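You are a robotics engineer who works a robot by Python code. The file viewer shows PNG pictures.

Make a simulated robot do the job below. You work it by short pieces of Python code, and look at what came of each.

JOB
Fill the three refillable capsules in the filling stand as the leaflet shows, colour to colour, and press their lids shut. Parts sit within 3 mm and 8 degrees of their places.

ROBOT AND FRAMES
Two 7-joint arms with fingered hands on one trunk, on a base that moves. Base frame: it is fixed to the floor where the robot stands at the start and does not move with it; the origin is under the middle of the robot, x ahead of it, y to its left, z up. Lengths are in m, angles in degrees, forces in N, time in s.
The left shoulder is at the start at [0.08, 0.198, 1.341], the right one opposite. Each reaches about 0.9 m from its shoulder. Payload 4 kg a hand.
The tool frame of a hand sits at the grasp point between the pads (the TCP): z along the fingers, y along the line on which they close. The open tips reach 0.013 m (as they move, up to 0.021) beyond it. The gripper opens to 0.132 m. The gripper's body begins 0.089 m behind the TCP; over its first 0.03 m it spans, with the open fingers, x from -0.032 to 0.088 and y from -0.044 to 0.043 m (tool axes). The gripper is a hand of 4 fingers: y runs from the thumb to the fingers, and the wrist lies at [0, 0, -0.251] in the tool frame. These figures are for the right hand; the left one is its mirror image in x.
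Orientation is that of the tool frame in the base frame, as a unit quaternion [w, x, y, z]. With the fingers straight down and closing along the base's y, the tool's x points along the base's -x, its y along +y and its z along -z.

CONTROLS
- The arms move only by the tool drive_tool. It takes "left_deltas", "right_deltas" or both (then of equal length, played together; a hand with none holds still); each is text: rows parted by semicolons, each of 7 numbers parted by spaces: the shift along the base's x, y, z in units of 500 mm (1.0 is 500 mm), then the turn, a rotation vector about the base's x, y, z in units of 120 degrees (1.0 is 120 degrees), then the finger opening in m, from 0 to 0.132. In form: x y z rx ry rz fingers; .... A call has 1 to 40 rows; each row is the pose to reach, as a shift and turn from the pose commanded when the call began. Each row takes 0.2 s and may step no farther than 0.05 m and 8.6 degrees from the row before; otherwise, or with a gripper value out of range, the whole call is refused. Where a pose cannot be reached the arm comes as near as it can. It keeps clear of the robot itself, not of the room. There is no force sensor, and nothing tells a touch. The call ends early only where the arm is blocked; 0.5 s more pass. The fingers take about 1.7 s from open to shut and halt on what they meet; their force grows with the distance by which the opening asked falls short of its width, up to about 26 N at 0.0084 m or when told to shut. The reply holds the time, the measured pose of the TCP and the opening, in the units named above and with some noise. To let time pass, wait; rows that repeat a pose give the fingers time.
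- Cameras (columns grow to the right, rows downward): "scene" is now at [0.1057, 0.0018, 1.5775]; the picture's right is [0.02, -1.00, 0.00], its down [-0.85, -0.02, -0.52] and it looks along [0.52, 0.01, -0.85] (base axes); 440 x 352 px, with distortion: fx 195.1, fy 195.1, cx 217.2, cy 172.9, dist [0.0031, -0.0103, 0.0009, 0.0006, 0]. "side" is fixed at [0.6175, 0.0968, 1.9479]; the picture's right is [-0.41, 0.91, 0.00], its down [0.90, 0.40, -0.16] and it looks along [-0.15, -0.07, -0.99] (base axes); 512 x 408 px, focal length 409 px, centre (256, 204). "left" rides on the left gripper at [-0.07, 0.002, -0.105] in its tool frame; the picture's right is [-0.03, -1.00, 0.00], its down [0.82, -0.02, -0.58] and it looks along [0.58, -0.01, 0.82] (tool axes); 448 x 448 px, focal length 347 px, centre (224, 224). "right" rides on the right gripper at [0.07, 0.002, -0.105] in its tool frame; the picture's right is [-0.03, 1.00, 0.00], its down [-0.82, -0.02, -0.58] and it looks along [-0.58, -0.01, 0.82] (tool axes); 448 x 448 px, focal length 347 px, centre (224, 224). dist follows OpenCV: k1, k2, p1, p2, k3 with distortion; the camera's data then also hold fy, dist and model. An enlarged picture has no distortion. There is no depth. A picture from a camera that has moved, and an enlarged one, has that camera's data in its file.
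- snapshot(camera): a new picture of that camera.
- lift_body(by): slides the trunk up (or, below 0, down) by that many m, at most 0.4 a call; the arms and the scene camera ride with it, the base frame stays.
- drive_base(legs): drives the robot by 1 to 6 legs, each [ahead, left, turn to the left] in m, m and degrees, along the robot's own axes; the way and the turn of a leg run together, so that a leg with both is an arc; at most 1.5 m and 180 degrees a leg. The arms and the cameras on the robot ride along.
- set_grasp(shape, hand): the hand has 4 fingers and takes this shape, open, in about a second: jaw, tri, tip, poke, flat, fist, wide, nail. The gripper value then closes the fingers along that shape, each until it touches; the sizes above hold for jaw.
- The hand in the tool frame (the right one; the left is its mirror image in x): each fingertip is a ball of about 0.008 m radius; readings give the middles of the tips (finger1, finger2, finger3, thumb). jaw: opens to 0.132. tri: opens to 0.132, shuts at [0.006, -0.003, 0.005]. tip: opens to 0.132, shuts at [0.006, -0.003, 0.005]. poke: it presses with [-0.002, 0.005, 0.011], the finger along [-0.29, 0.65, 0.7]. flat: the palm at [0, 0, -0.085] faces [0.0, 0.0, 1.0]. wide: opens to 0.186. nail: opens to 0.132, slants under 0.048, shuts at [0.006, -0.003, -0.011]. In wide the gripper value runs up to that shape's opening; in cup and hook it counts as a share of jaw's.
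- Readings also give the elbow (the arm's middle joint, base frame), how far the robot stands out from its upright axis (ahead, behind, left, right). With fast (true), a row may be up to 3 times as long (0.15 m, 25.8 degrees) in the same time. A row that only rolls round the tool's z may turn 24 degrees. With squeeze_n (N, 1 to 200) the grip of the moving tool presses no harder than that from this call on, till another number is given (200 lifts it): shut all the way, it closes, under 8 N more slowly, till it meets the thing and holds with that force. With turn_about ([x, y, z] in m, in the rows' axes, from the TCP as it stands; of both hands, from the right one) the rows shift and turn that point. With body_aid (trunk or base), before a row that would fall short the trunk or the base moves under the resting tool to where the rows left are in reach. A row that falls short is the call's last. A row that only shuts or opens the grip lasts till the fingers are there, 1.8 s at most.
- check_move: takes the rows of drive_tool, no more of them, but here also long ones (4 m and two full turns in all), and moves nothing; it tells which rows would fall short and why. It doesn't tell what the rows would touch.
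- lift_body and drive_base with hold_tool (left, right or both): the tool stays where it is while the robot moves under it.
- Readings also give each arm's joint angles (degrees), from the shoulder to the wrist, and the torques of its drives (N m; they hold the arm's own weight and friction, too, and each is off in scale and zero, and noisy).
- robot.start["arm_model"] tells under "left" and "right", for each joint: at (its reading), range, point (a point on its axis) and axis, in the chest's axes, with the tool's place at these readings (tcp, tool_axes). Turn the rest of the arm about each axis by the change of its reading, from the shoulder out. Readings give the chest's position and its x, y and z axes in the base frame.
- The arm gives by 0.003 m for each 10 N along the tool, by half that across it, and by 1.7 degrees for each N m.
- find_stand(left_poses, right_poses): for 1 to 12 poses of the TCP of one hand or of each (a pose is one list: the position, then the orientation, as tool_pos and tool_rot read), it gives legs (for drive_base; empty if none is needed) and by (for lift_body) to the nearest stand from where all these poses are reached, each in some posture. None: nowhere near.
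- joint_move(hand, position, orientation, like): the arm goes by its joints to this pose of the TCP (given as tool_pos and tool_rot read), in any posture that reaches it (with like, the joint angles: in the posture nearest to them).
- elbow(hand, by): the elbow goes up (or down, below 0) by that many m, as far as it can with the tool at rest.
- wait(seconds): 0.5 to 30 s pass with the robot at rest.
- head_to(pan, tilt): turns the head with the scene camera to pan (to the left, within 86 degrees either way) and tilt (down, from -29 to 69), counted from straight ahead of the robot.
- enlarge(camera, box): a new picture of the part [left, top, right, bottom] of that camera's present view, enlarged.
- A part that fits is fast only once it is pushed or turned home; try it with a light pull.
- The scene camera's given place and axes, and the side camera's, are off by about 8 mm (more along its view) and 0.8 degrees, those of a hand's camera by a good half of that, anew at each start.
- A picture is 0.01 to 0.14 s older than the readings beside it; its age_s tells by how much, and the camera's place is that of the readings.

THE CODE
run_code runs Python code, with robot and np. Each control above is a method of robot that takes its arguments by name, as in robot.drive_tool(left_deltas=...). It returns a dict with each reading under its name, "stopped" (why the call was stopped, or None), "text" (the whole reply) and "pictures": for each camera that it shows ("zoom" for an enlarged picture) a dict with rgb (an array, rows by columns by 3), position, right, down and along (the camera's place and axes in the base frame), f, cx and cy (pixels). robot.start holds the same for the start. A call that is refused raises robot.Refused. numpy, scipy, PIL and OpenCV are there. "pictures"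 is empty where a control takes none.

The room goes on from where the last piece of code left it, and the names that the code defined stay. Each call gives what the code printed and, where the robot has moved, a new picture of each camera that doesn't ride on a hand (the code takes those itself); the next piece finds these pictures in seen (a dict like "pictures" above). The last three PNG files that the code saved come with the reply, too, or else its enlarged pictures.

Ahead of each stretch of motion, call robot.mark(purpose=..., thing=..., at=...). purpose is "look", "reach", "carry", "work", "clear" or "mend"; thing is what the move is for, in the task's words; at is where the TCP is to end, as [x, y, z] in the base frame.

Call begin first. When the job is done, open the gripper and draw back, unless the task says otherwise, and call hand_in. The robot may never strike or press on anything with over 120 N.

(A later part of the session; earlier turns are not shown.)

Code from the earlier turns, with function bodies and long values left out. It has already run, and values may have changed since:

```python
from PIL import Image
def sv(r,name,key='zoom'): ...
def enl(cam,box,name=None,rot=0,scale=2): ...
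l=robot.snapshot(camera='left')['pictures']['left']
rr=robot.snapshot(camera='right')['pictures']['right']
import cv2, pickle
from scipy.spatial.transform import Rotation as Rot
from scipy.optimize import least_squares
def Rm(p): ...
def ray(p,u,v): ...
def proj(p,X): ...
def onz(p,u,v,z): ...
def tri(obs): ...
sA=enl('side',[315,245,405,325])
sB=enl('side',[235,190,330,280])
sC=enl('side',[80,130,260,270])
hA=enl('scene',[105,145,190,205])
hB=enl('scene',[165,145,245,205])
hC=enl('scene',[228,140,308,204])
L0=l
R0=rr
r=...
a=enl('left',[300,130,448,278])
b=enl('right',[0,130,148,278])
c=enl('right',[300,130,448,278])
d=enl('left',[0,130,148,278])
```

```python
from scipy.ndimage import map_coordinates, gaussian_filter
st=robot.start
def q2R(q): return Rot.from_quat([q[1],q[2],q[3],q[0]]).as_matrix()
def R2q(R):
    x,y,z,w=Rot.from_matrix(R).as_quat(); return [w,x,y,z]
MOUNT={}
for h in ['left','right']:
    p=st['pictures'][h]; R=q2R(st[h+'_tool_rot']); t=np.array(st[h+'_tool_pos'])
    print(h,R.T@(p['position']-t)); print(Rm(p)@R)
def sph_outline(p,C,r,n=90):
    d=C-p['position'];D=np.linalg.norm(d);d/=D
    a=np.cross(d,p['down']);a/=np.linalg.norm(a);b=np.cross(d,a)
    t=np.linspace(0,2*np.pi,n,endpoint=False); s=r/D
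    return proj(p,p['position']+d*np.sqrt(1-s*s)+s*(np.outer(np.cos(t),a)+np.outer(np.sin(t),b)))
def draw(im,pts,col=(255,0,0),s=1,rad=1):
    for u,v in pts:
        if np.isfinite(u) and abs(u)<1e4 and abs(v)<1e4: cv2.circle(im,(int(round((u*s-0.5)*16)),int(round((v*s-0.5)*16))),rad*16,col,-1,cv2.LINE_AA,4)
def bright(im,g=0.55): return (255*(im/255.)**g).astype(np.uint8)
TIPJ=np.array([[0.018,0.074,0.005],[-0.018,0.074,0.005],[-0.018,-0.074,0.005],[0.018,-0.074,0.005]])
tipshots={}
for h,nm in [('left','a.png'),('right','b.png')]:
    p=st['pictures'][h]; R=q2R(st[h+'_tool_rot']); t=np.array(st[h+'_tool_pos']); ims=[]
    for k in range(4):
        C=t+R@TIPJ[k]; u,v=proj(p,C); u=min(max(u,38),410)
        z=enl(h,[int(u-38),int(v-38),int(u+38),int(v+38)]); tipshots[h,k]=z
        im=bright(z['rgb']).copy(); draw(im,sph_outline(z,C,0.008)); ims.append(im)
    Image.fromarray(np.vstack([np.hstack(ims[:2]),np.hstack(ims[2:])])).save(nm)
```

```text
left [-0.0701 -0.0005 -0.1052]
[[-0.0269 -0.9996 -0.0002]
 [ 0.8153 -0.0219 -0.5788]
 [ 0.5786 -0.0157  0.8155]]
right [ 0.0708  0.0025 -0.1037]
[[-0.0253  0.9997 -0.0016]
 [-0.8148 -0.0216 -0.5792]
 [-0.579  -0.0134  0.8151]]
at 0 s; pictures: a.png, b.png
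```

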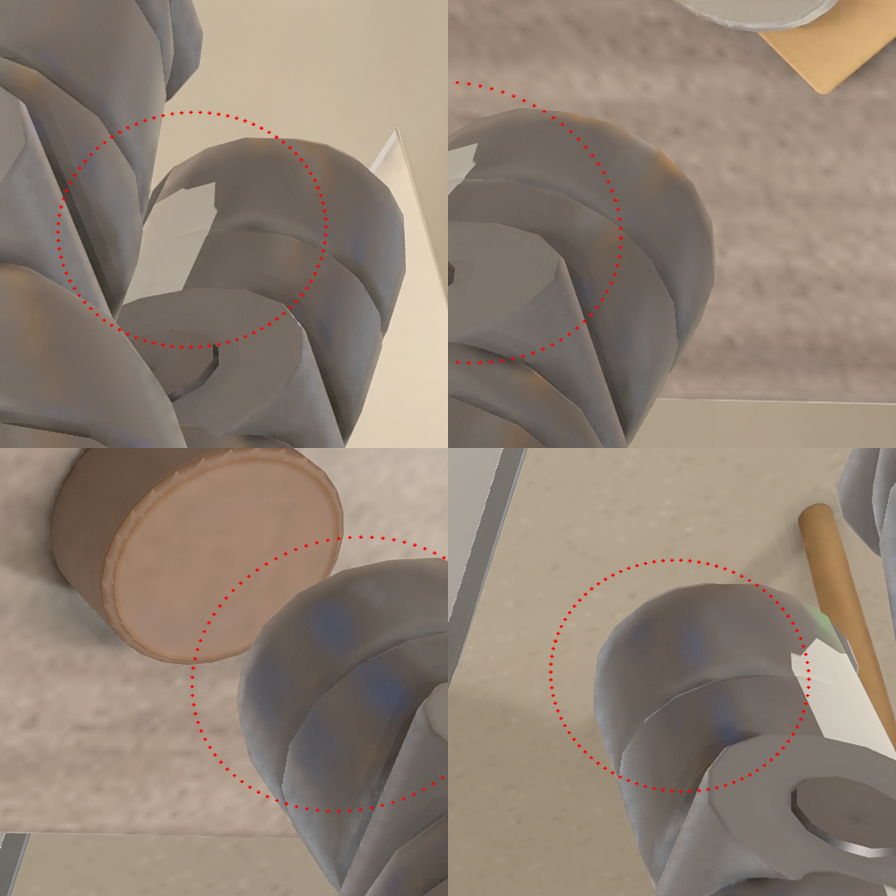

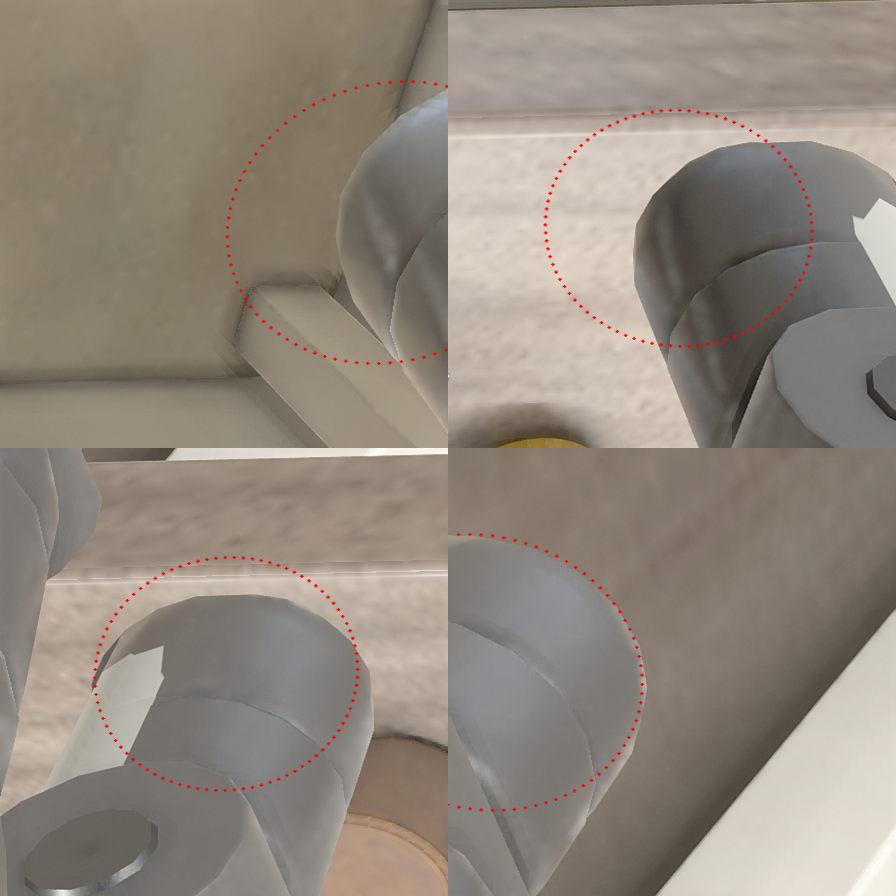

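```python
# nominal mounts (camera in tool frame)
def mk(al,rt):
    al=np.array(al,float);al/=np.linalg.norm(al);rt=np.array(rt,float);rt-=al*(al@rt);rt/=np.linalg.norm(rt)
    return np.array([rt,np.cross(al,rt),al])
MN={'left':(np.array([-0.07,0.00175,-0.105]),mk([0.5787,-0.0145,0.8154],[-0.025,-1,0])),
    'right':(np.array([0.07,0.00175,-0.105]),mk([-0.5787,-0.0145,0.8154],[-0.025,1,0]))}
def toolpose(p,h):
    R=Rm(p); U,_,Vt=np.linalg.svd(R); R=U@Vt
    Rt=R.T@MN[h][1]; return p['position']-Rt@MN[h][0],Rt
CAL={k:np.zeros(6) for k in ['left','right','scene','side']}   # shift (camera axes), turn (camera axes)
def cor(p,c=None):
    c=CAL[p['cam']] if c is None else c
    R=Rm(p); U,_,Vt=np.linalg.svd(R); R=U@Vt
    R2=Rot.from_rotvec(c[3:6]).as_matrix()@R
    q=dict(p); q['position']=p['position']+R.T@c[:3]; q['right'],q['down'],q['along']=R2; return q
SIZE={'left':(448,448),'right':(448,448),'scene':(440,352),'side':(512,408)}
def snap(cam):
    p=dict(robot.snapshot(camera=cam)['pictures'][cam]); p['cam']=cam; return p
def zoom_at(base,X,rad,minw=None):
    cam=base['cam']; q=cor(base); u,v=proj(q,X); D=(np.asarray(X)-q['position'])@q['along']
    W,H=SIZE[cam]; w=max(W/6,2*rad*base['f']/D); h=w*H/W
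    if h<2*rad*base['f']/D: h=2*rad*base['f']/D; w=h*W/H
    w=min(w,W);h=min(h,H)
    l_=min(max(u-w/2,0),W-w); t_=min(max(v-h/2,0),H-h)
    p=dict(robot.enlarge(camera=cam,box=[int(l_),int(t_),int(l_+w),int(t_+h)])['pictures']['zoom']); p['cam']=cam; return p
def circ(C,r,n=120,t=None):
    t=np.linspace(0,2*np.pi,n,endpoint=False) if t is None else t
    return np.asarray(C)+r*np.stack([np.cos(t),np.sin(t),0*t],-1)
def samp(img,uv):
    return np.stack([map_coordinates(img[...,k],[uv[...,1]-0.5,uv[...,0]-0.5],order=1,mode='nearest') for k in range(img.shape[2])],-1)
def backz(q,uv,z):
    d=np.stack([(uv[:,0]-q['cx'])/q['f'],(uv[:,1]-q['cy'])/q['f'],np.ones(len(uv))],-1)@Rm(q)
    return q['position']+d*((z-q['position'][2])/d[:,2])[:,None]
def tile(ims,name,cols=3,w=448):
    ims=[cv2.resize(i,(w,int(round(i.shape[0]*w/i.shape[1]))),interpolation=cv2.INTER_CUBIC) for i in ims]
    H=max(i.shape[0] for i in ims); ims=[np.pad(i,((0,H-i.shape[0]),(0,0),(0,0))) for i in ims]
    while len(ims)%cols: ims.append(np.zeros_like(ims[0]))
    Image.fromarray(np.vstack([np.hstack(ims[i:i+cols]) for i in range(0,len(ims),cols)])).save(name)
B0={c:snap(c) for c in SIZE}
for h in ['left','right']: print(toolpose(B0[h],h))
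G={'ringR':[0.479,-0.123,0.878],'ringB':[0.479,-0.189,0.878],'ringG':[0.480,-0.254,0.878],'cupB':[0.468,0.172,0.887],'cupG':[0.59,-0.261,0.89],'cupR':[0.61,-0.336,0.89],
 'puckM':[0.47,0.093,0.875],'puckR':[0.467,-0.331,0.875],'puckL':[0.577,0.393,0.875],'lidG':[0.469,0.004,0.86],'lidB':[0.56,0.19,0.86],'lidR':[0.572,0.448,0.86],
 's1':[0.542,0.261,0.872],'s2':[0.515,0.292,0.872],'s3':[0.49,0.325,0.872]}
Z0={}
for c,names in [('side',list(G)),('scene',['ringR','ringB','cupB','cupG','puckM','lidG','s1','lidB']),('left',['cupB','puckM','s1','s2','s3','lidB']),('right',['ringR','ringB','ringG','cupG','cupR','puckR'])]:
    for n in names: Z0[c,n]=zoom_at(B0[c],G[n],0.036 if 'ring' in n else 0.03)
tile([Z0[k]['rgb'] for k in Z0 if k[0] in('left','right')],'a.png',cols=4)
tile([Z0[k]['rgb'] for k in Z0 if k[0]=='scene'],'b.png',cols=4)
tile([Z0[k]['rgb'] for k in Z0 if k[0]=='side'],'c.png',cols=4)
```

```text
(array([0.4867, 0.2076, 0.9863]), array([[-1.    ,  0.0001,  0.0001],
       [ 0.0001,  1.    , -0.0001],
       [-0.0001, -0.0001, -1.    ]]))
(array([ 0.3307, -0.2022,  0.985 ]), array([[-1.    ,  0.0003, -0.0015],
       [ 0.0003,  1.    ,  0.0016],
       [ 0.0015,  0.0016, -1.    ]]))
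at 0 s; pictures: a.png, b.png, c.png
```

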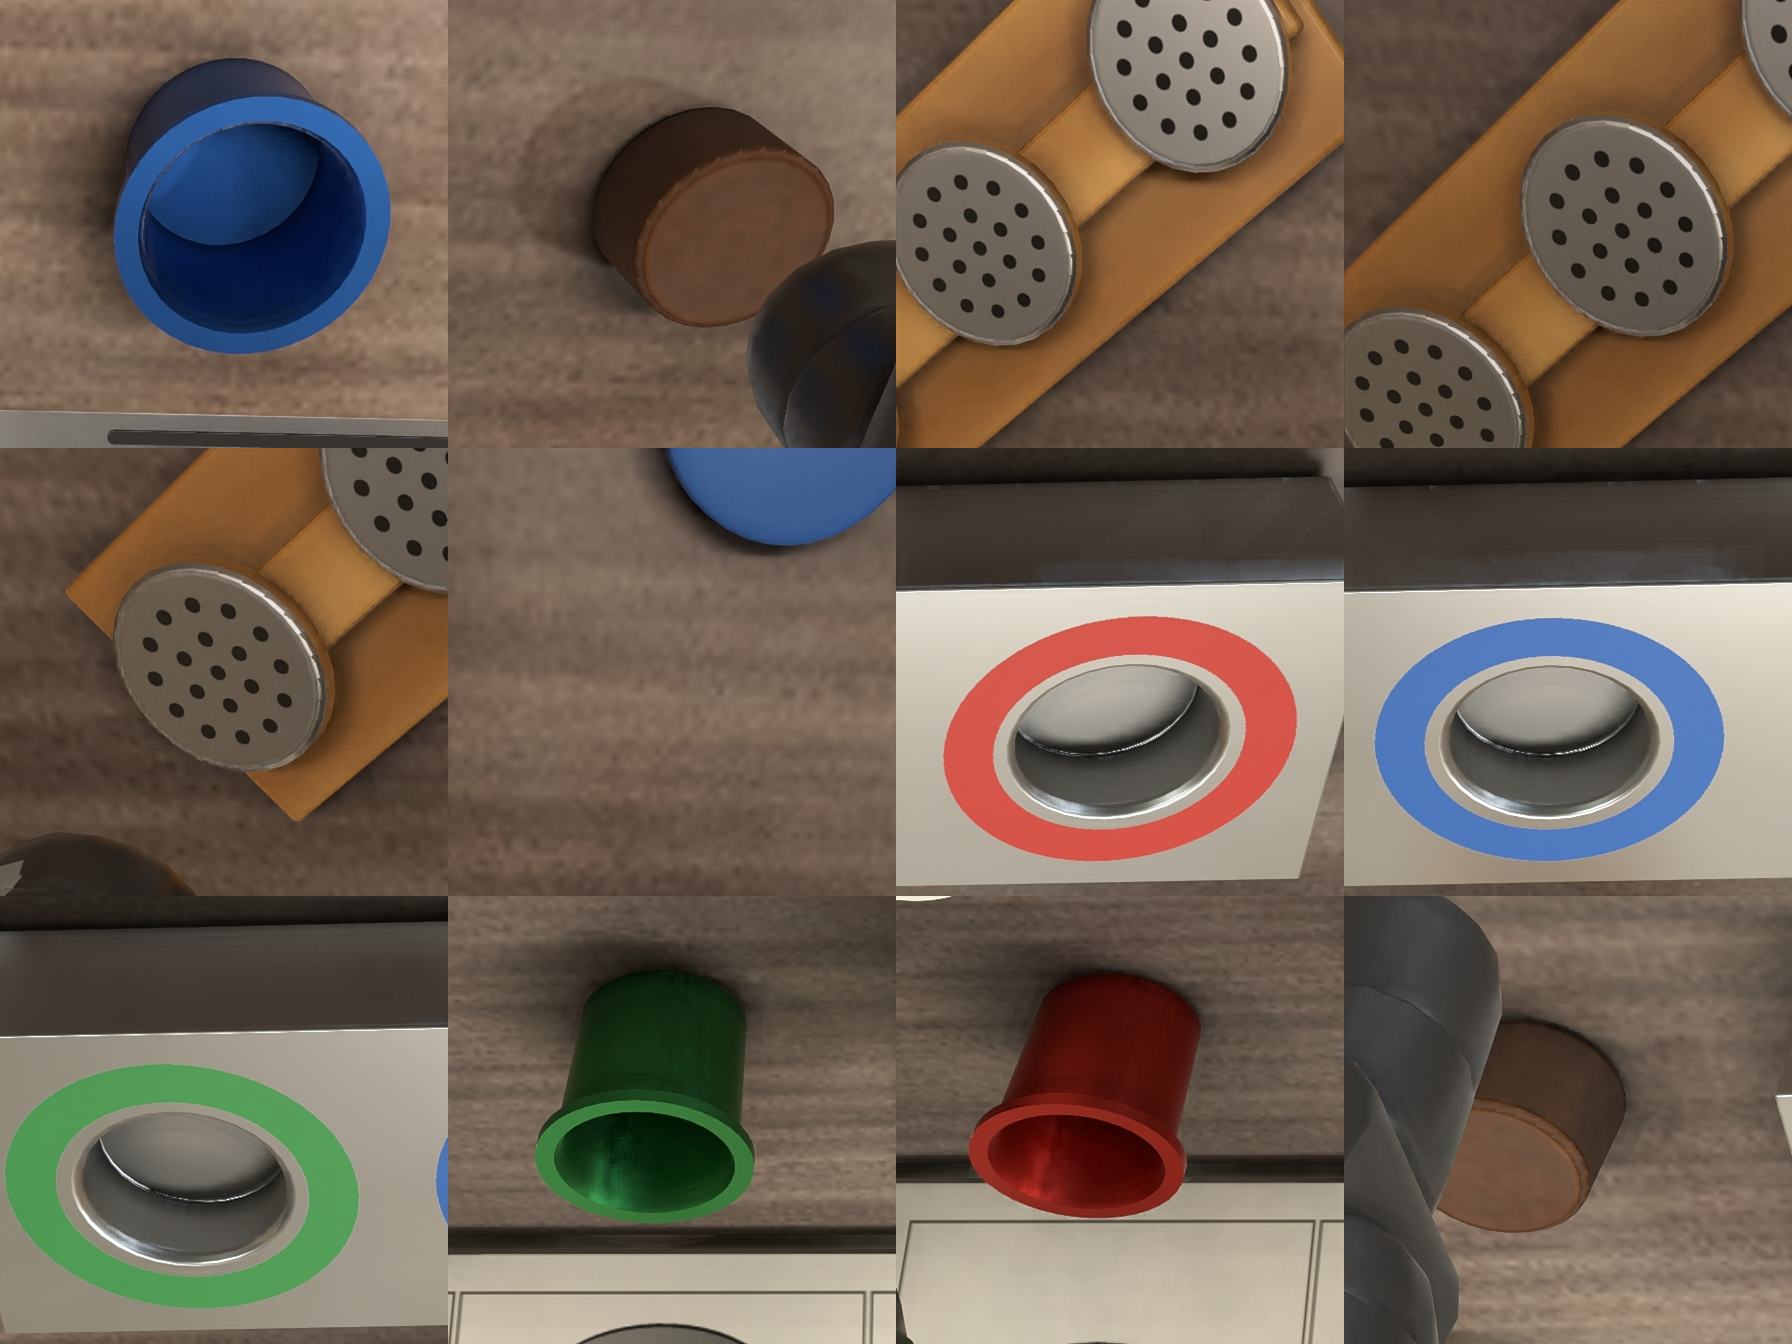

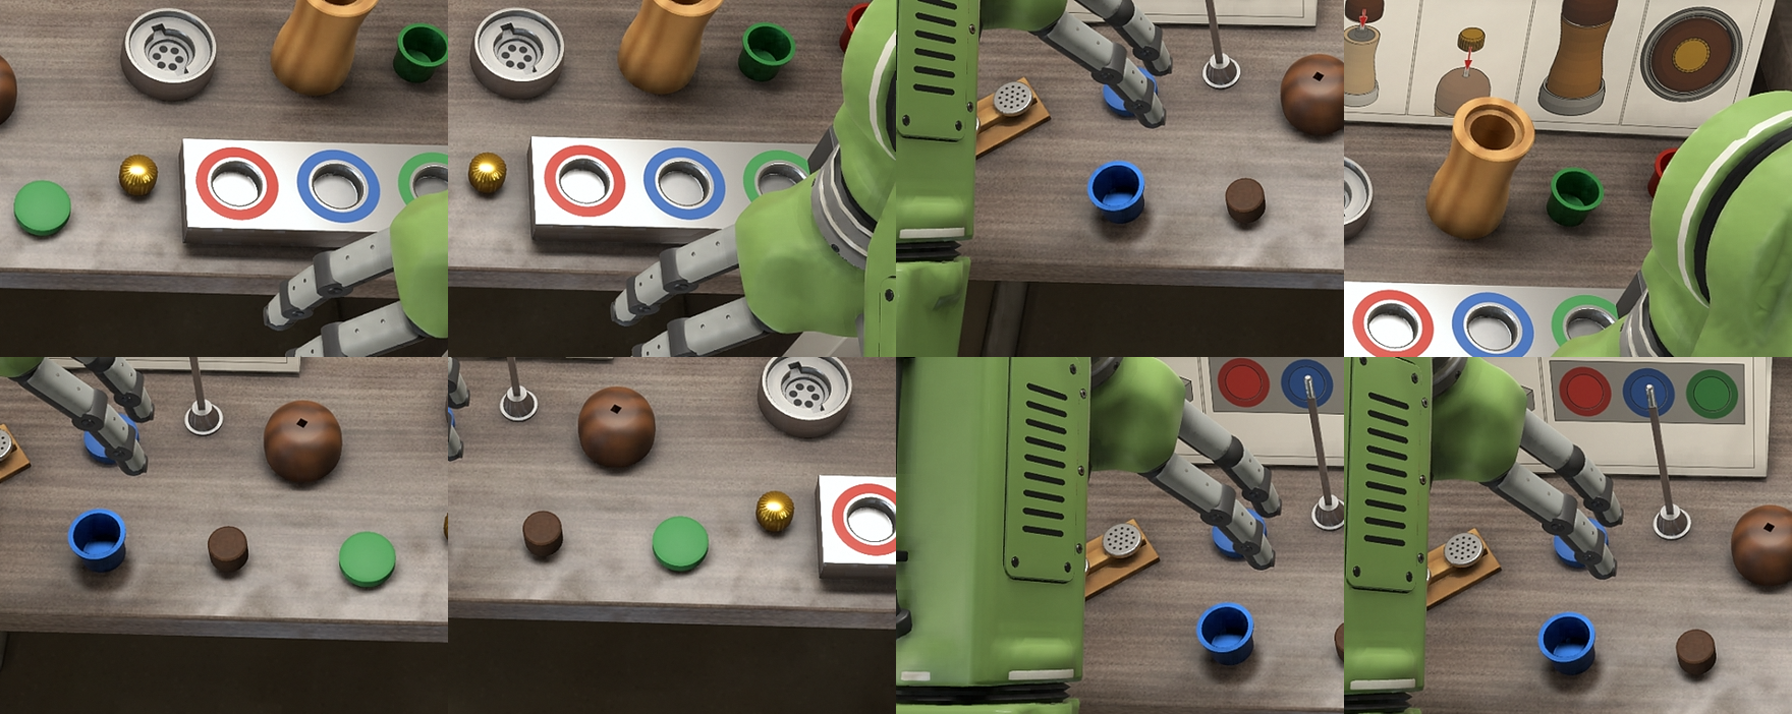

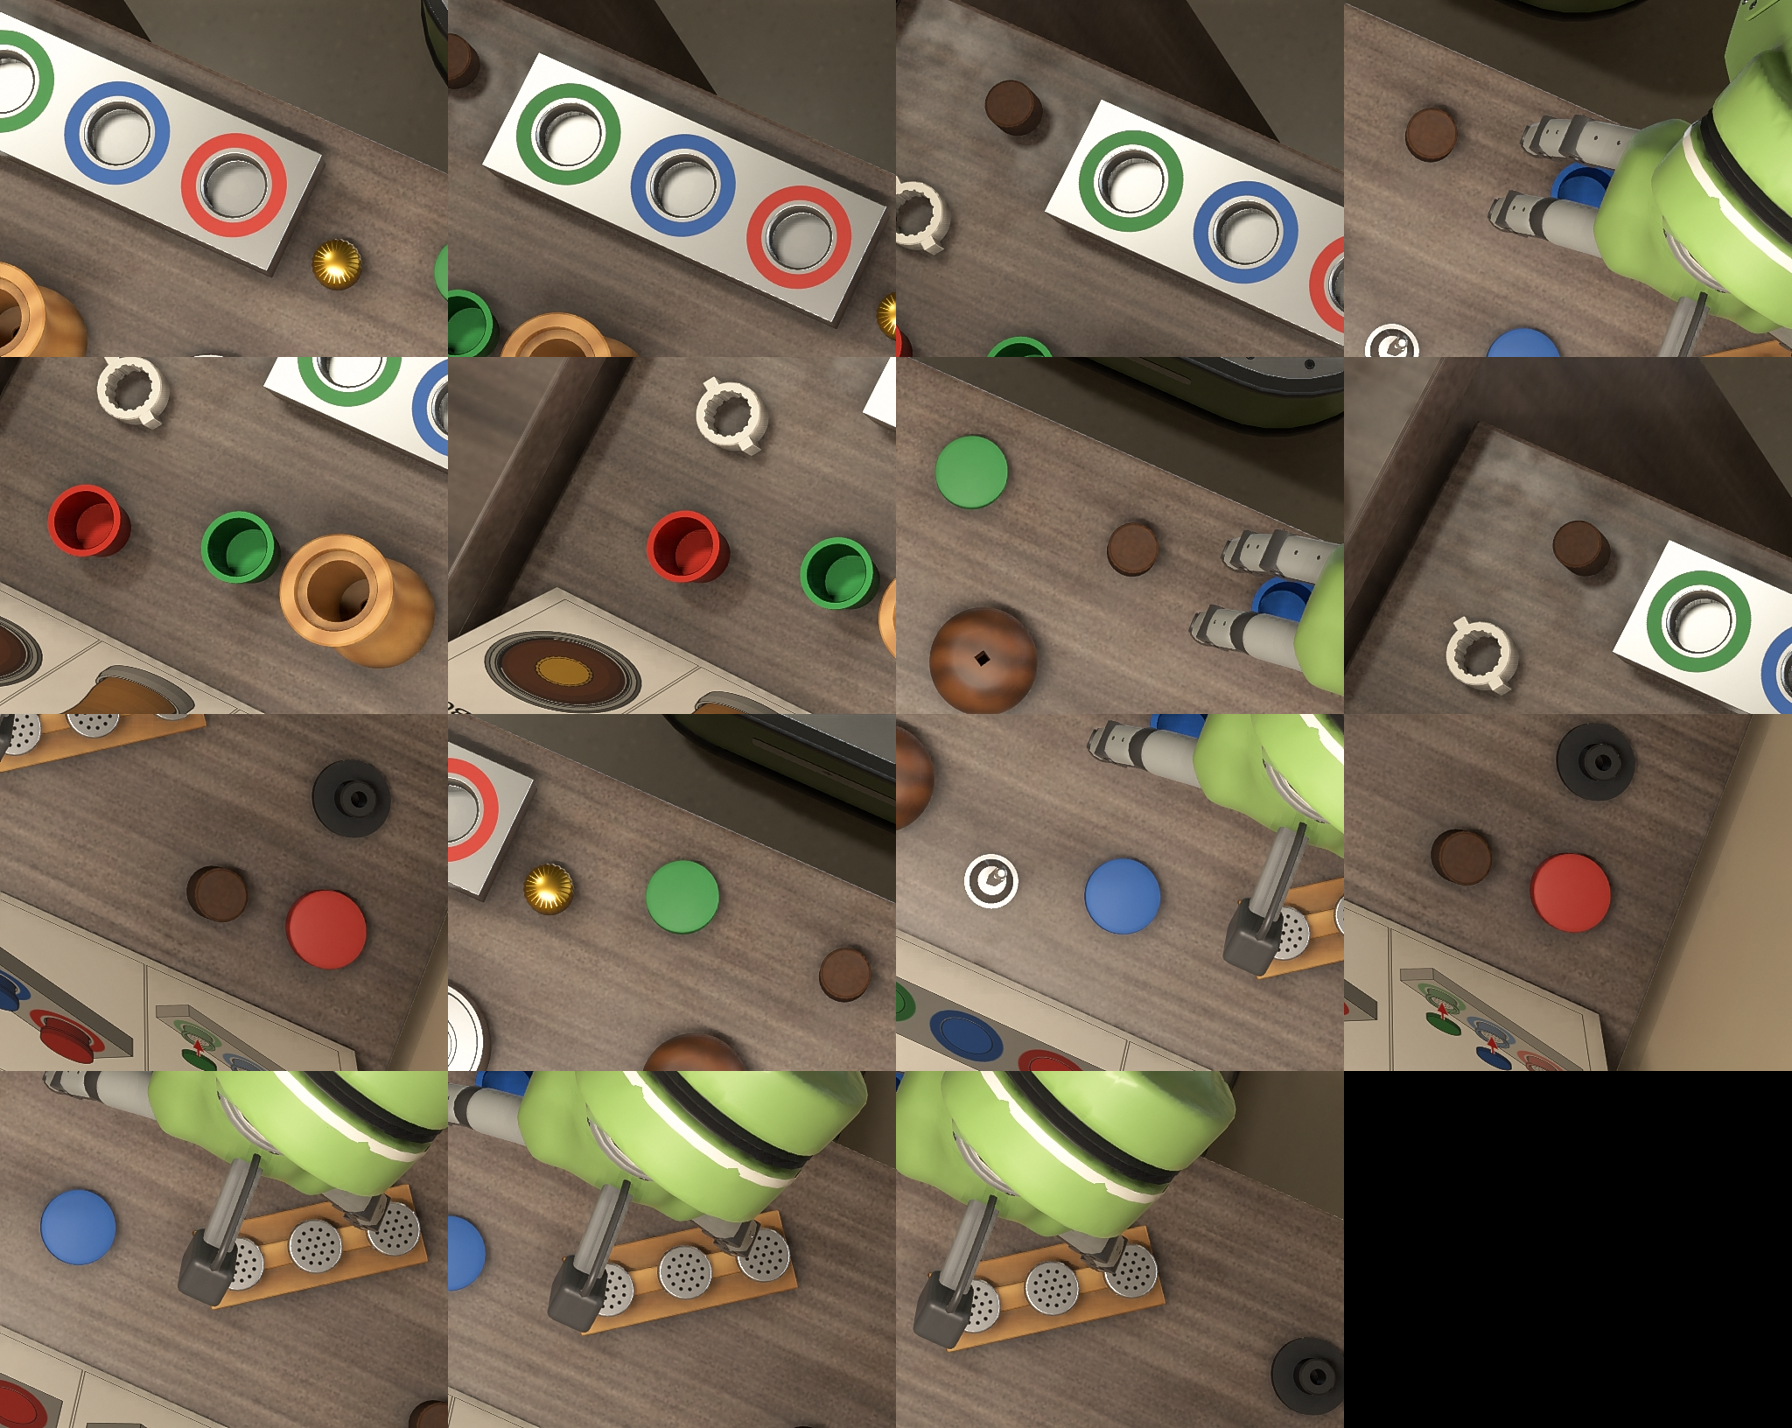

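```python
def chan(img,kind):
    f=img.astype(float); R_,G_,B_=f[...,0],f[...,1],f[...,2]
    c={'R':lambda:R_-0.5*(G_+B_),'G':lambda:G_-0.5*(R_+B_),'B':lambda:B_-0.5*(R_+G_),'V':lambda:f.mean(-1),'W':lambda:B_,
       'r':lambda:R_,'g':lambda:G_,'b':lambda:B_,'P':lambda:R_-B_}[kind]()
    return gaussian_filter(c,0.8)[...,None]
def pixsize(q,C): return np.linalg.norm(np.asarray(C)-q['position'])/q['f']
def coarse(p,C,rs,kind,span=0.014,arc=None):
    q=cor(p); im=chan(p['rgb'],kind); ps=pixsize(q,C); st_=max(ps*1.2,0.0005); e=max(1.6*ps,0.0007)
    g=np.arange(-span,span+1e-9,st_); O=np.stack(np.meshgrid(g,g,indexing='ij'),-1).reshape(-1,2); O=np.c_[O,np.zeros(len(O))]
    S=0; t=np.linspace(0,2*np.pi,48,endpoint=False)
    for r,pol in rs:
        a=samp(im,proj(q,circ(C,r-e,t=t)[None]+O[:,None]))[...,0]; b=samp(im,proj(q,circ(C,r+e,t=t)[None]+O[:,None]))[...,0]
        d=pol*(a-b); S=S+(np.sign(d)*np.sqrt(np.abs(d))).mean(1)
    return np.asarray(C)+O[np.argmax(S)]
def edges(p,C,r,kind,pol,w=0.0012,n=120,t=None,thr=0.25):
    q=cor(p); im=chan(p['rgb'],kind); t=np.linspace(0,2*np.pi,n,endpoint=False) if t is None else t
    ps=pixsize(q,C); m=int(max(w/ps*3,9)); rr_=r+np.linspace(-w,w,2*m+1)
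    P=np.asarray(C)+rr_[None,:,None]*np.stack([np.cos(t),np.sin(t),0*t],-1)[:,None,:]
    uv=proj(q,P); v=samp(im,uv)[...,0]; g=-pol*gaussian_filter(v,(0,1.5),order=(0,1),mode='nearest')
    if pol==0: g=np.abs(gaussian_filter(v,(0,1.5),order=(0,1),mode='nearest'))
    k=g.argmax(1); i=np.arange(len(t)); s=g[i,k]; U=uv[i,k]; H,W=p['rgb'].shape[:2]
    ok=(k>0)&(k<2*m)&(s>thr*np.percentile(s,70))&(U[:,0]>2)&(U[:,0]<W-2)&(U[:,1]>2)&(U[:,1]<H-2)
    return U[ok]
def fitc(p,U,C,r,fixr=False):
    q=cor(p); X=backz(q,U,C[2]); ps=pixsize(q,C)
    f=lambda a:(np.hypot(X[:,0]-a[0],X[:,1]-a[1])-(r if fixr else a[2]))/ps
    s=least_squares(f,[C[0],C[1],r],loss='cauchy',f_scale=0.7,x_scale=1e-3); res=f(s.x)
    return np.array([s.x[0],s.x[1],C[2]]),(r if fixr else s.x[2]),res
def findc(p,C,r,kind,pol,w=0.0012,t=None,it=3,fixr=False):
    for i in range(it):
        U=edges(p,C,r,kind,pol,w=w,t=t); C,r,res=fitc(p,U,C,r,fixr); w=max(w*0.7,2.5*pixsize(cor(p),C))
    ok=np.abs(res)<1.5
    return C,r,U[ok]
OBS=[]  # (picture, feature, radius name, z name, edge points)
def over(p,Us,s=2,crop=None):
    im=cv2.resize(bright(p['rgb'],0.8),None,fx=s,fy=s,interpolation=cv2.INTER_CUBIC)
    for U in Us: draw(im,U,(255,255,0),s)
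    if crop:
        c=np.vstack(Us); m=(c.max(0)+c.min(0))/2*s; h=int((c.max(0)-c.min(0)).max()*s*0.7)
        im=cv2.getRectSubPix(im,(2*h,2*h),(float(m[0]),float(m[1])))
    return im
ims=[]; OB0=[]
for (c,n),p in Z0.items():
    if (c,n) in [('side','cupB'),('scene','lidB'),('left','lidB'),('left','puckM'),('right','puckR')]: continue
    if n.startswith('ring'): spec=[('ringO',0.0275,n[-1],1),('ringI',0.0195,n[-1],-1)]
    elif n.startswith('cup'): spec=[('cupO',0.0178,n[-1],1),('cupI',0.0145,n[-1].lower(),-1)]
    elif n.startswith('lid'): spec=[('lid',0.0195,n[-1],1)]
    elif n.startswith('puck'): spec=[('puck',0.013,'P',1)]
    else: spec=[('sv',0.0133,'W',1)]
    C=coarse(p,G[n],[(s[1],s[3]) for s in spec],spec[0][2],span=0.02); Us=[]
    for rn,r0,kind,pol in spec:
        C1,r1,U=findc(p,C,r0,kind,pol); Us.append(U); OB0.append((p,n,rn,U)); print(c,n,rn,C1,round(r1*1000,2),len(U))
    ims.append(over(p,Us,crop=True))
tile(ims,'a.png',cols=6,w=300)
```

```text
side ringR ringO [ 0.4799 -0.1182  0.878 ] 26.89 120
side ringR ringI [ 0.4799 -0.1182  0.878 ] 19.32 120
side ringB ringO [ 0.4796 -0.1841  0.878 ] 26.87 120
side ringB ringI [ 0.4796 -0.1841  0.878 ] 19.38 120
side ringG ringO [ 0.4793 -0.2499  0.878 ] 26.8 120
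side ringG ringI [ 0.4793 -0.2499  0.878 ] 19.41 120
side cupG cupO [ 0.5926 -0.2538  0.89  ] 18.33 120
side cupG cupI [ 0.5926 -0.2537  0.89  ] 15.04 120
side cupR cupO [ 0.6118 -0.3305  0.89  ] 18.3 120
side cupR cupI [ 0.6119 -0.3304  0.89  ] 15.02 120
side puckM puck [0.4735 0.1007 0.875 ] 12.71 120
side puckR puck [ 0.4677 -0.3266  0.875 ] 12.56 120
side puckL puck [0.5785 0.3899 0.875 ] 12.78 120
side lidG lid [0.4693 0.0086 0.86  ] 18.92 120
side lidB lid [0.5604 0.1895 0.86  ] 18.89 120
side lidR lid [0.5721 0.4482 0.86  ] 18.95 120
side s1 sv [0.545  0.2687 0.872 ] 12.5 78
side s2 sv [0.5214 0.3004 0.872 ] 13.07 120
side s3 sv [0.4975 0.3328 0.872 ] 13.15 94
scene ringR ringO [ 0.4778 -0.1283  0.878 ] 27.03 120
scene ringR ringI [ 0.4778 -0.1283  0.878 ] 19.5 120
scene ringB ringO [ 0.4772 -0.1945  0.878 ] 27.04 120
scene ringB ringI [ 0.4773 -0.1945  0.878 ] 19.49 120
scene cupB cupO [0.466  0.1762 0.887 ] 18.62 120
scene cupB cupI [0.466  0.1762 0.887 ] 15.24 95
scene cupG cupO [ 0.5833 -0.2632  0.89  ] 18.32 120
scene cupG cupI [ 0.5833 -0.2633  0.89  ] 14.92 120
scene puckM puck [0.467  0.0922 0.875 ] 12.8 120
scene lidG lid [ 0.4671 -0.0004  0.86  ] 18.97 118
scene s1 sv [0.5418 0.2623 0.872 ] 12.99 120
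left cupB cupO [0.4676 0.1684 0.887 ] 18.4 120
left cupB cupI [0.4675 0.1684 0.887 ] 15.17 115
left s1 sv [0.5391 0.2525 0.872 ] 13.06 62
left s2 sv [0.5148 0.2851 0.872 ] 13.12 98
left s3 sv [0.4905 0.3177 0.872 ] 13.16 104
right ringR ringO [ 0.4955 -0.1213  0.878 ] 29.14 116
right ringR ringI [ 0.4955 -0.1213  0.878 ] 20.89 120
right ringB ringO [ 0.4957 -0.1925  0.878 ] 29.2 120
right ringB ringI [ 0.4956 -0.1924  0.878 ] 20.91 120
right ringG ringO [ 0.4958 -0.2635  0.878 ] 29.16 119
right ringG ringI [ 0.4958 -0.2635  0.878 ] 20.92 120
right cupG cupO [ 0.6021 -0.2674  0.89  ] 19.17 118
right cupG cupI [ 0.6022 -0.2673  0.89  ] 15.77 107
right cupR cupO [ 0.6224 -0.3457  0.89  ] 17.7 43
right cupR cupI [ 0.6231 -0.3474  0.89  ] 15.74 88
at 0 s; pictures: a.png
```

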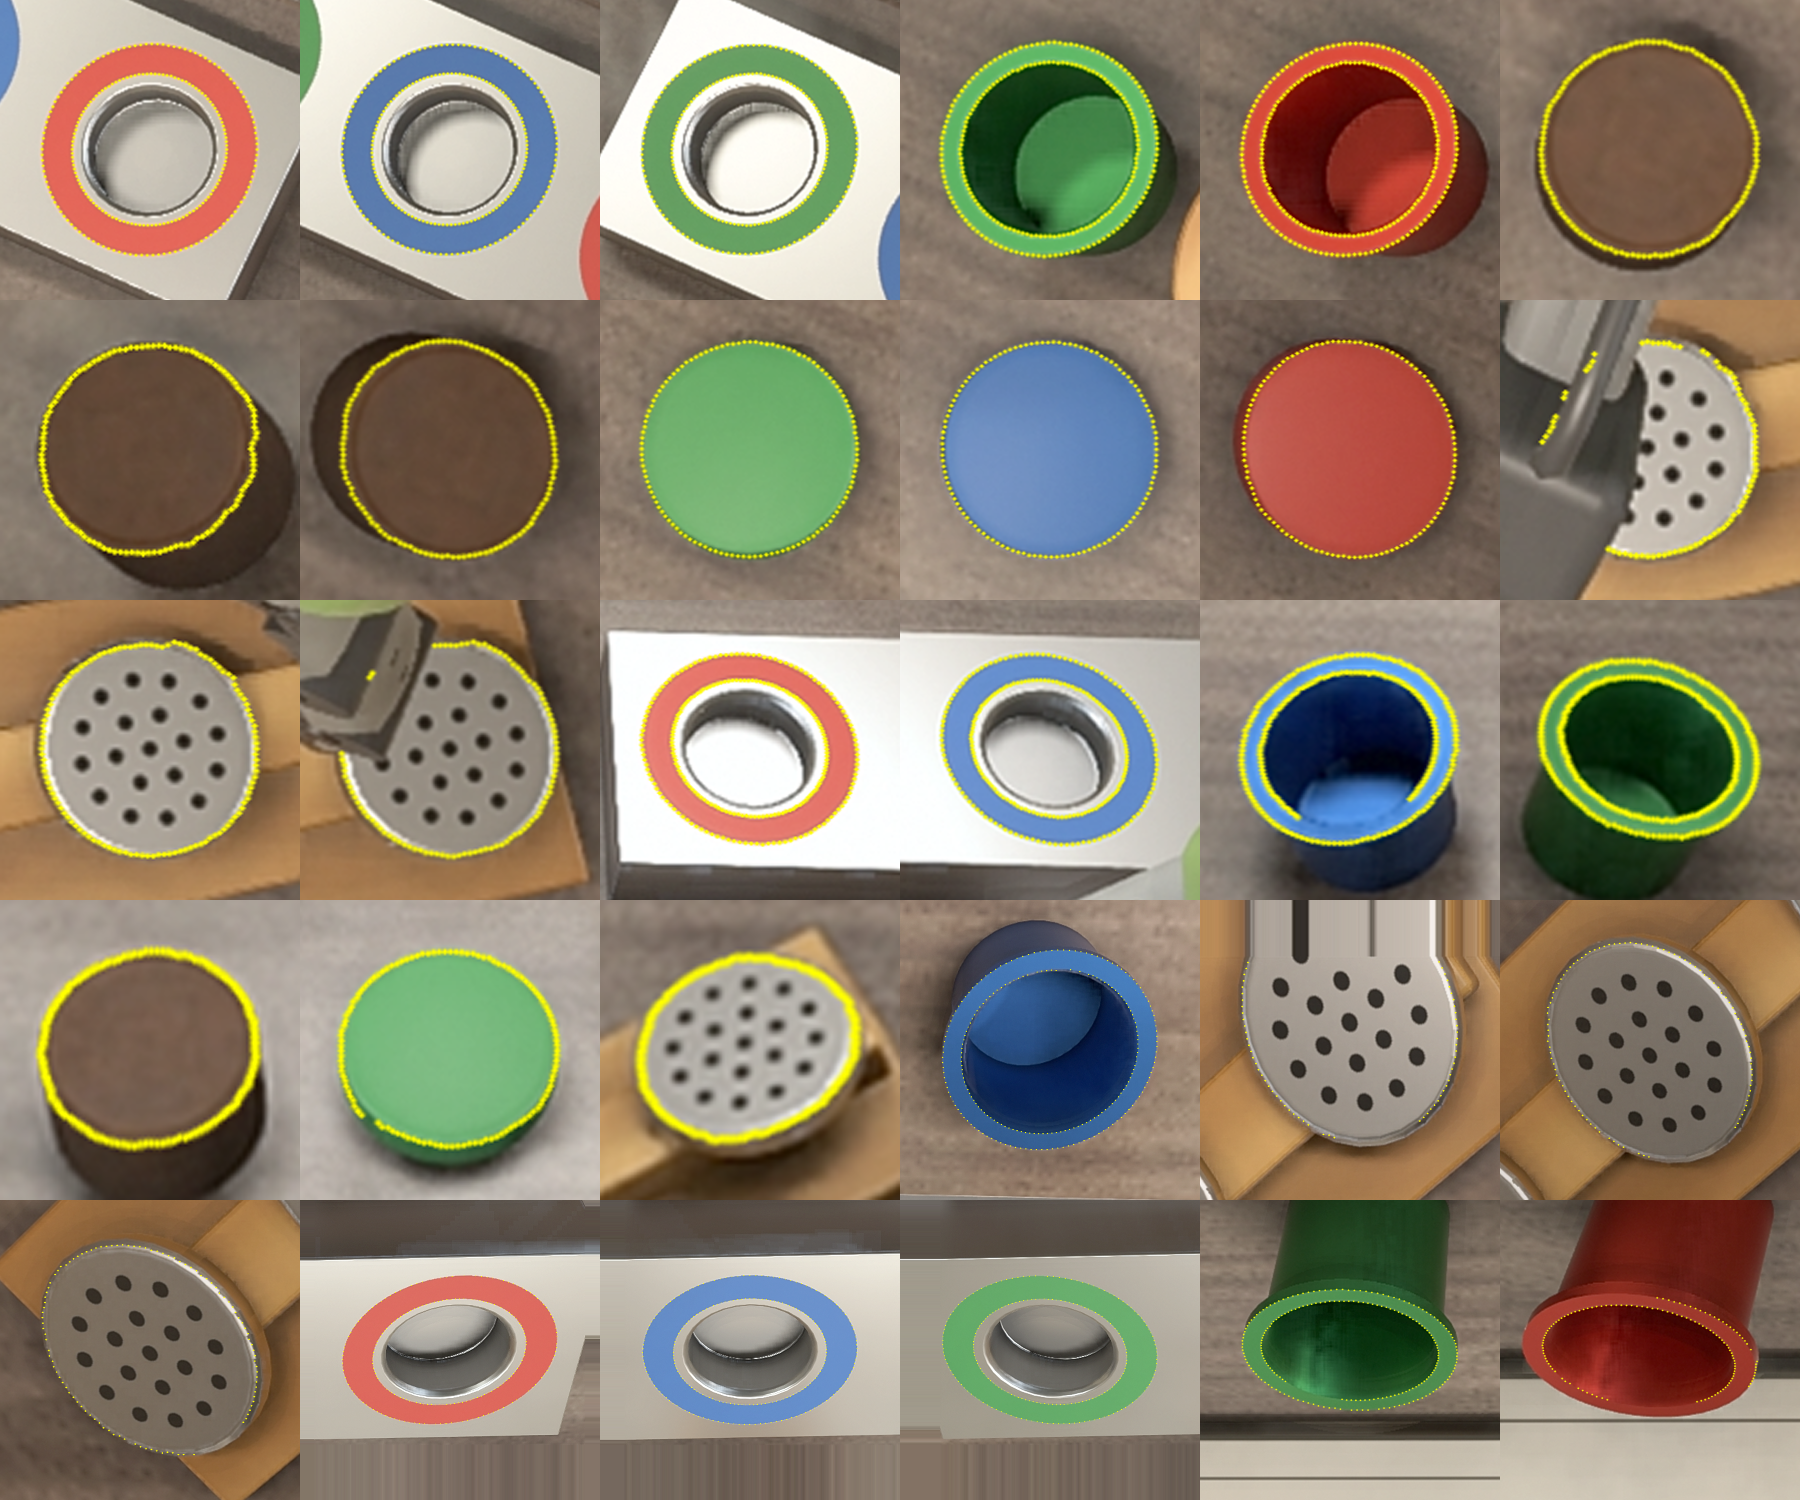

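```python
p=Z0['right','cupR']; OB0=[o for o in OB0 if o[0] is not p]
C=coarse(p,G['cupR'],[(0.0192,1),(0.0158,-1)],'r',span=0.022)
for rn,r0,kind,pol in [('cupO',0.0192,'R',1),('cupI',0.0158,'r',-1)]:
    C1,r1,U=findc(p,C,r0,kind,pol); OB0.append((p,'cupR',rn,U)); print(C1,r1,len(U))
def tip_edges(p,C,r=0.008,a0=-100,a1=100,w=0.0016):
    # arc about the picture's up direction, seen from camera
    q=cor(p); d=C-q['position'];D=np.linalg.norm(d);d=d/D
    _,Rt=toolpose(p,p['cam']); up=Rt[:,2]-d*(Rt[:,2]@d); up/=np.linalg.norm(up); rt=np.cross(d,up)
    t=np.radians(np.linspace(a0,a1,50)); rr_=r+np.linspace(-w,w,81)
    P=C+rr_[None,:,None]*(np.outer(np.cos(t),up)+np.outer(np.sin(t),rt))[:,None,:]
    uv=proj(q,P); v=samp(gaussian_filter(np.sqrt(p['rgb'].astype(float)),(0.8,0.8,0)),uv)
    g=np.linalg.norm(gaussian_filter(v,(0,1.5,0),order=(0,1,0),mode='nearest'),axis=-1)
    k=g.argmax(1);i=np.arange(len(t));U=uv[i,k];H,W=p['rgb'].shape[:2]
    ok=(k>0)&(k<80)&(U[:,0]>3)&(U[:,0]<W-3)&(U[:,1]>3)&(U[:,1]<H-3)
    return U[ok]
CAL['left'][:3]=[-0.0042,-0.0018,-0.002]; CAL['right'][:3]=[-0.0036,-0.0015,0.005]
TIP0=[];ims=[]
for (h,k),z in tipshots.items():
    z=dict(z); z['cam']=h; t,R=toolpose(z,h); C=t+R@TIPJ[k]
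    U=tip_edges(z,C,a0=-85,a1=85); TIP0.append((z,TIPJ[k],U))
    im=over(z,[U],s=1); draw(im,sph_outline(cor(z),C,0.008)); ims.append(im)
tile(ims,'a.png',cols=4)
```

```text
[ 0.6231 -0.3474  0.89  ] 0.019133777513644392 111
[ 0.6231 -0.3474  0.89  ] 0.015738357585124072 88
at 0 s; pictures: a.png
```

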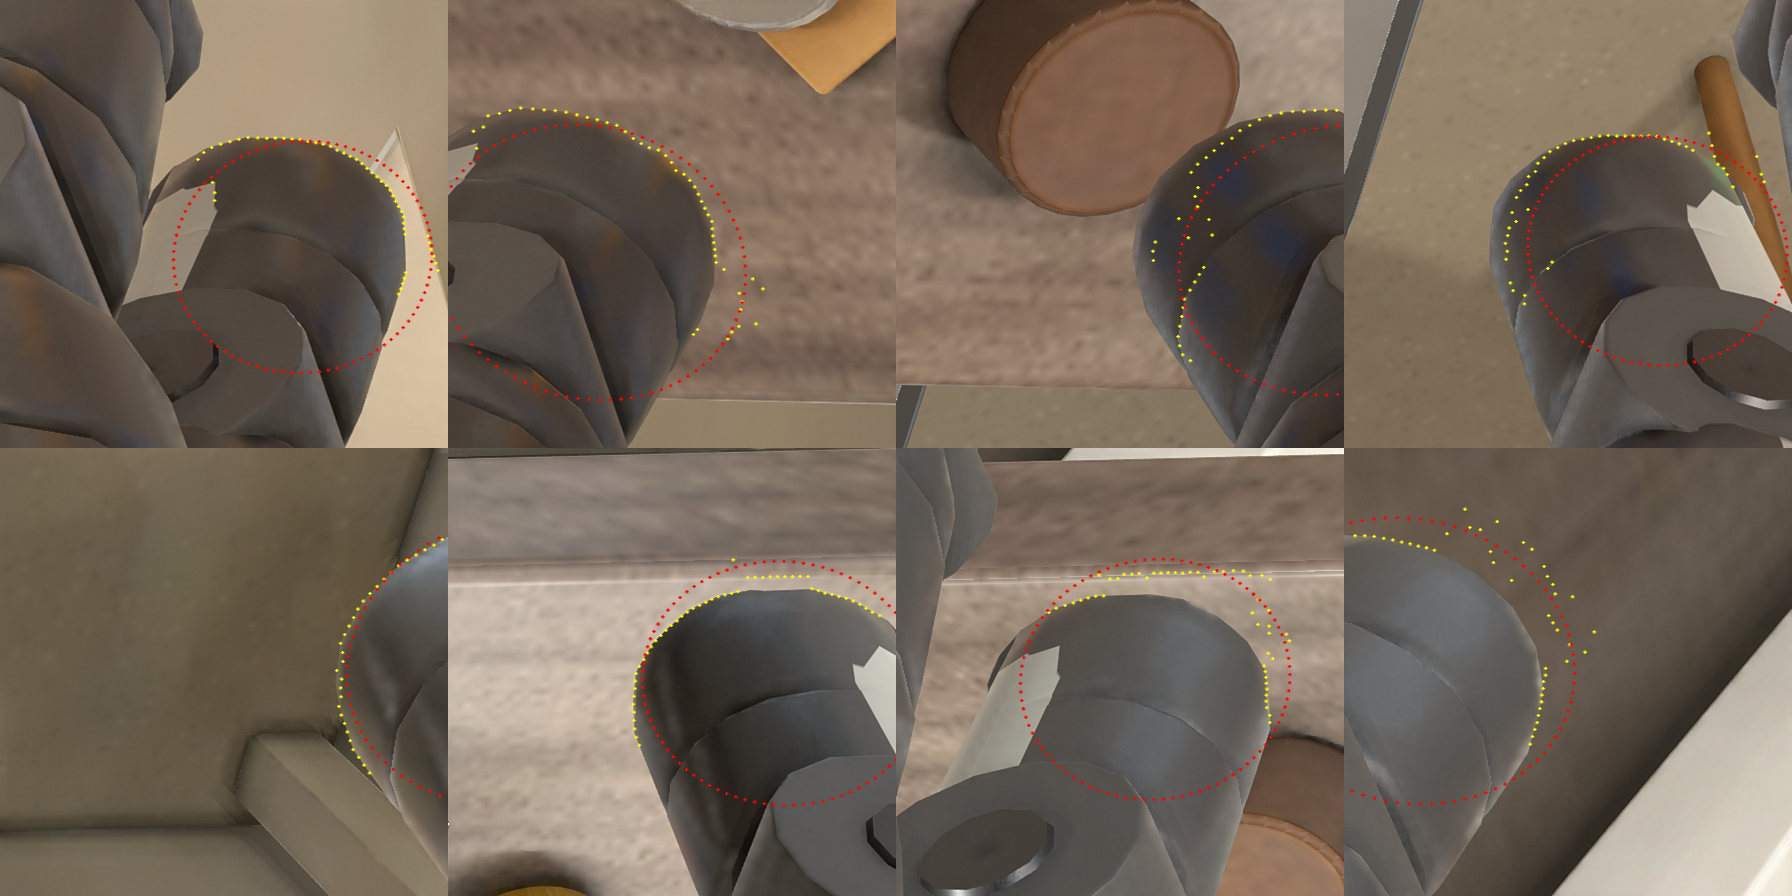

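```python
CAL['left'][:3]=[-0.0021,-0.0012,-0.002]; CAL['right'][:3]=[-0.0028,-0.0028,0.0035]
def tipobs(z,T):
    t,R=toolpose(z,z['cam']); C=t+R@T
    a0,a1=(-35,85) if (T[1]>0)==(z['cam']=='left') else (-85,35)
    return (z,np.array(T),tip_edges(z,C,a0=a0,a1=a1,w=0.0014))
TIP0=[]
for (h,k),z in tipshots.items():
    z=dict(z); z['cam']=h; TIP0.append(tipobs(z,TIPJ[k]))
OBS=list(OB0); TIPS=list(TIP0)
def zname(n):
    for k in ['ring','cupin','cup','lid','puck','s']:
        if n.startswith(k): return 'z_'+k
PAR={'z_ring':0.885,'z_cup':0.89,'z_lid':0.865,'z_puck':0.875,'z_s':0.872,'ringO':0.027,'ringI':0.0194,'cupO':0.0184,'cupI':0.0151,'lid':0.019,'puck':0.0128,'sv':0.0131,'tr':0.008,'tz':0.,'ty':0.}
for n in G: PAR[n+'_x'],PAR[n+'_y']=G[n][:2]
def pos(n): return np.array([PAR[n+'_x'],PAR[n+'_y'],PAR[zname(n)]])
POSE={}  # per-stop pose slack (hand cameras)
def BA(verbose=True,sig_t=0.0003,sig_r=0.0008):
    keys=list(PAR); cams=list(CAL)
    stops=sorted({(o[0]['cam'],)+tuple(np.round(o[0]['position'],4)) for o in OBS if o[0]['cam'] in('left','right')})
    x0=np.r_[np.concatenate([CAL[c] for c in cams]),[PAR[k] for k in keys],np.zeros(6*len(stops))]
    nk=6*len(cams); ix={k:nk+i for i,k in enumerate(keys)}; n2=nk+len(keys)
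    ob=[]
    for p,n,rn,U in OBS:
        if len(U)<8: continue
        U=U[np.linspace(0,len(U)-1,min(len(U),24)).astype(int)]
        key=(p['cam'],)+tuple(np.round(p['position'],4))
        ob.append((p,n,rn,U,stops.index(key) if key in stops else None))
    tp=[(p,T,U[::2],toolpose(p,p['cam'])) for p,T,U in TIPS if len(U)>6]
    def f(x,split=False):
        out=[]; cal={c:x[6*i:6*i+6] for i,c in enumerate(cams)}
        for p,n,rn,U,si in ob:
            c=cal[p['cam']]+(x[n2+6*si:n2+6*si+6] if si is not None else 0); q=cor(p,c)
            C=np.array([x[ix[n+'_x']],x[ix[n+'_y']],x[ix[zname(n)]]]); X=backz(q,U,C[2])
            s={'side':0.0004,'scene':0.0005}.get(p['cam'],0.0002)*(2 if rn in('puck','sv','lid') else 1)
            out.append((np.hypot(X[:,0]-C[0],X[:,1]-C[1])-x[ix[rn]])/s)
        for p,T,U,(t,R) in tp:
            q=cor(p,cal[p['cam']]); C=t+R@(T+[0,np.sign(T[1])*x[ix['ty']],x[ix['tz']]])
            d=np.stack([(U[:,0]-q['cx'])/q['f'],(U[:,1]-q['cy'])/q['f'],np.ones(len(U))],-1)@Rm(q); d/=np.linalg.norm(d,axis=1)[:,None]
            out.append((np.linalg.norm(np.cross(C-q['position'],d),axis=1)-x[ix['tr']])/0.0006)
        if split: return out
        r_=np.concatenate(out); r_=np.sign(r_)*np.sqrt(2*2.25*np.log1p(r_**2/2.25/2))
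        pr=[cal[c]/np.r_[[0.003 if c in('left','right') else 0.006]*2,0.004 if c in('left','right') else 0.009,[0.005 if c in('left','right') else 0.009]*3] for c in cams]
        pr.append([(x[ix['tr']]-0.008)/0.0005,x[ix['tz']]/0.001,x[ix['ty']]/0.0006])
        pr.append((x[n2:].reshape(-1,6)/np.r_[[sig_t]*3,[sig_r]*3]).ravel())
        pr.append((x[nk:n2]-x0[nk:n2])/0.05)
        return np.concatenate([r_]+[np.ravel(a) for a in pr])
    s=least_squares(f,x0,x_scale=1e-3,max_nfev=25)
    sd=np.sqrt(np.diag(np.linalg.inv(s.jac.T@s.jac)))
    for i,c in enumerate(cams):
        CAL[c]=s.x[6*i:6*i+6].copy()
        if verbose: print(c,'mm',CAL[c][:3]*1000,'deg',np.degrees(CAL[c][3:]),'sd',np.round(sd[6*i:6*i+3]*1000,2),np.round(np.degrees(sd[6*i+3:6*i+6]),2))
    for k in keys: PAR[k]=s.x[ix[k]]
    if verbose:
        print({k:(round(PAR[k]*1000,2),round(sd[ix[k]]*1000,2)) for k in keys if not k.endswith(('_x','_y'))}.__repr__().replace('np.float64',''))
        for k in keys:
            if k.endswith('_x'): print(k[:-2],pos(k[:-2]),np.round(sd[ix[k]]*1000,2),end=' | ')
        print('\ncost',s.cost,len(s.fun)); print('slack mm',[ (a[0][0],)+tuple(np.round(b[:3]*1000,2).tolist()) for a,b in zip(stops,s.x[n2:].reshape(-1,6))])
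    return s,f
import time; t0=time.time(); s,f=BA(); print(time.time()-t0)
ims=[]
for z,T,U in TIPS:
    t,R=toolpose(z,z['cam']); im=over(z,[U],s=1); draw(im,sph_outline(cor(z),t+R@(T+[0,np.sign(T[1])*PAR['ty'],PAR['tz']]),PAR['tr'])); ims.append(im)
tile(ims,'a.png',cols=4)
```

```text
left mm [-1.6199 -0.4064 -1.3323] deg [-0.241   0.1055 -0.0036] sd [0.5  0.69 0.91] [0.19 0.17 0.07]
right mm [-2.3353 -1.8368  6.7463] deg [-0.4617  0.1434 -0.1687] sd [0.22 0.57 0.9 ] [0.07 0.08 0.06]
scene mm [-3.7277 -0.366   5.6814] deg [-0.2249 -0.5844  0.2402] sd [1.43 1.99 1.27] [0.14 0.1  0.07]
side mm [-2.8583 -6.4984  0.9289] deg [-0.0991  0.4572  0.1854] sd [2.78 3.17 1.68] [0.17 0.15 0.07]
{'z_ring': ((885.96), (1.05)), 'z_cup': ((887.64), (1.06)), 'z_lid': ((868.38), (1.24)), 'z_puck': ((876.51), (1.25)), 'z_s': ((877.61), (1.25)), 'ringO': ((26.78), (0.04)), 'ringI': ((19.22), (0.03)), 'cupO': ((18.38), (0.03)), 'cupI': ((15.12), (0.03)), 'lid': ((18.74), (0.09)), 'puck': ((12.67), (0.09)), 'sv': ((12.82), (0.06)), 'tr': ((7.77), (0.2)), 'tz': ((-0.45), (0.92)), 'ty': ((-1.19), (0.29))}
ringR [ 0.4784 -0.1307  0.886 ] 0.37 | ringB [ 0.4783 -0.1963  0.886 ] 0.4 | ringG [ 0.4782 -0.2619  0.886 ] 0.45 | cupB [0.4694 0.1705 0.8876] 0.44 | cupG [ 0.5908 -0.2687  0.8876] 0.52 | cupR [ 0.6104 -0.3459  0.8876] 0.6 | puckM [0.4704 0.087  0.8765] 0.41 | puckR [ 0.4661 -0.3412  0.8765] 0.57 | puckL [0.574  0.3755 0.8765] 0.68 | lidG [ 0.4674 -0.0048  0.8684] 0.39 | lidB [0.5571 0.1752 0.8684] 0.51 | lidR [0.5677 0.4312 0.8684] 0.72 | s1 [0.5415 0.2536 0.8776] 0.51 | s2 [0.5177 0.2855 0.8776] 0.52 | s3 [0.494  0.3175 0.8776] 0.55 | 
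cost 85.13023984618984 1363
slack mm [('l', -0.02, 0.06, -0.04), ('r', -0.01, -0.01, 0.07)]
3.1352295875549316
at 0 s; pictures: a.png
```

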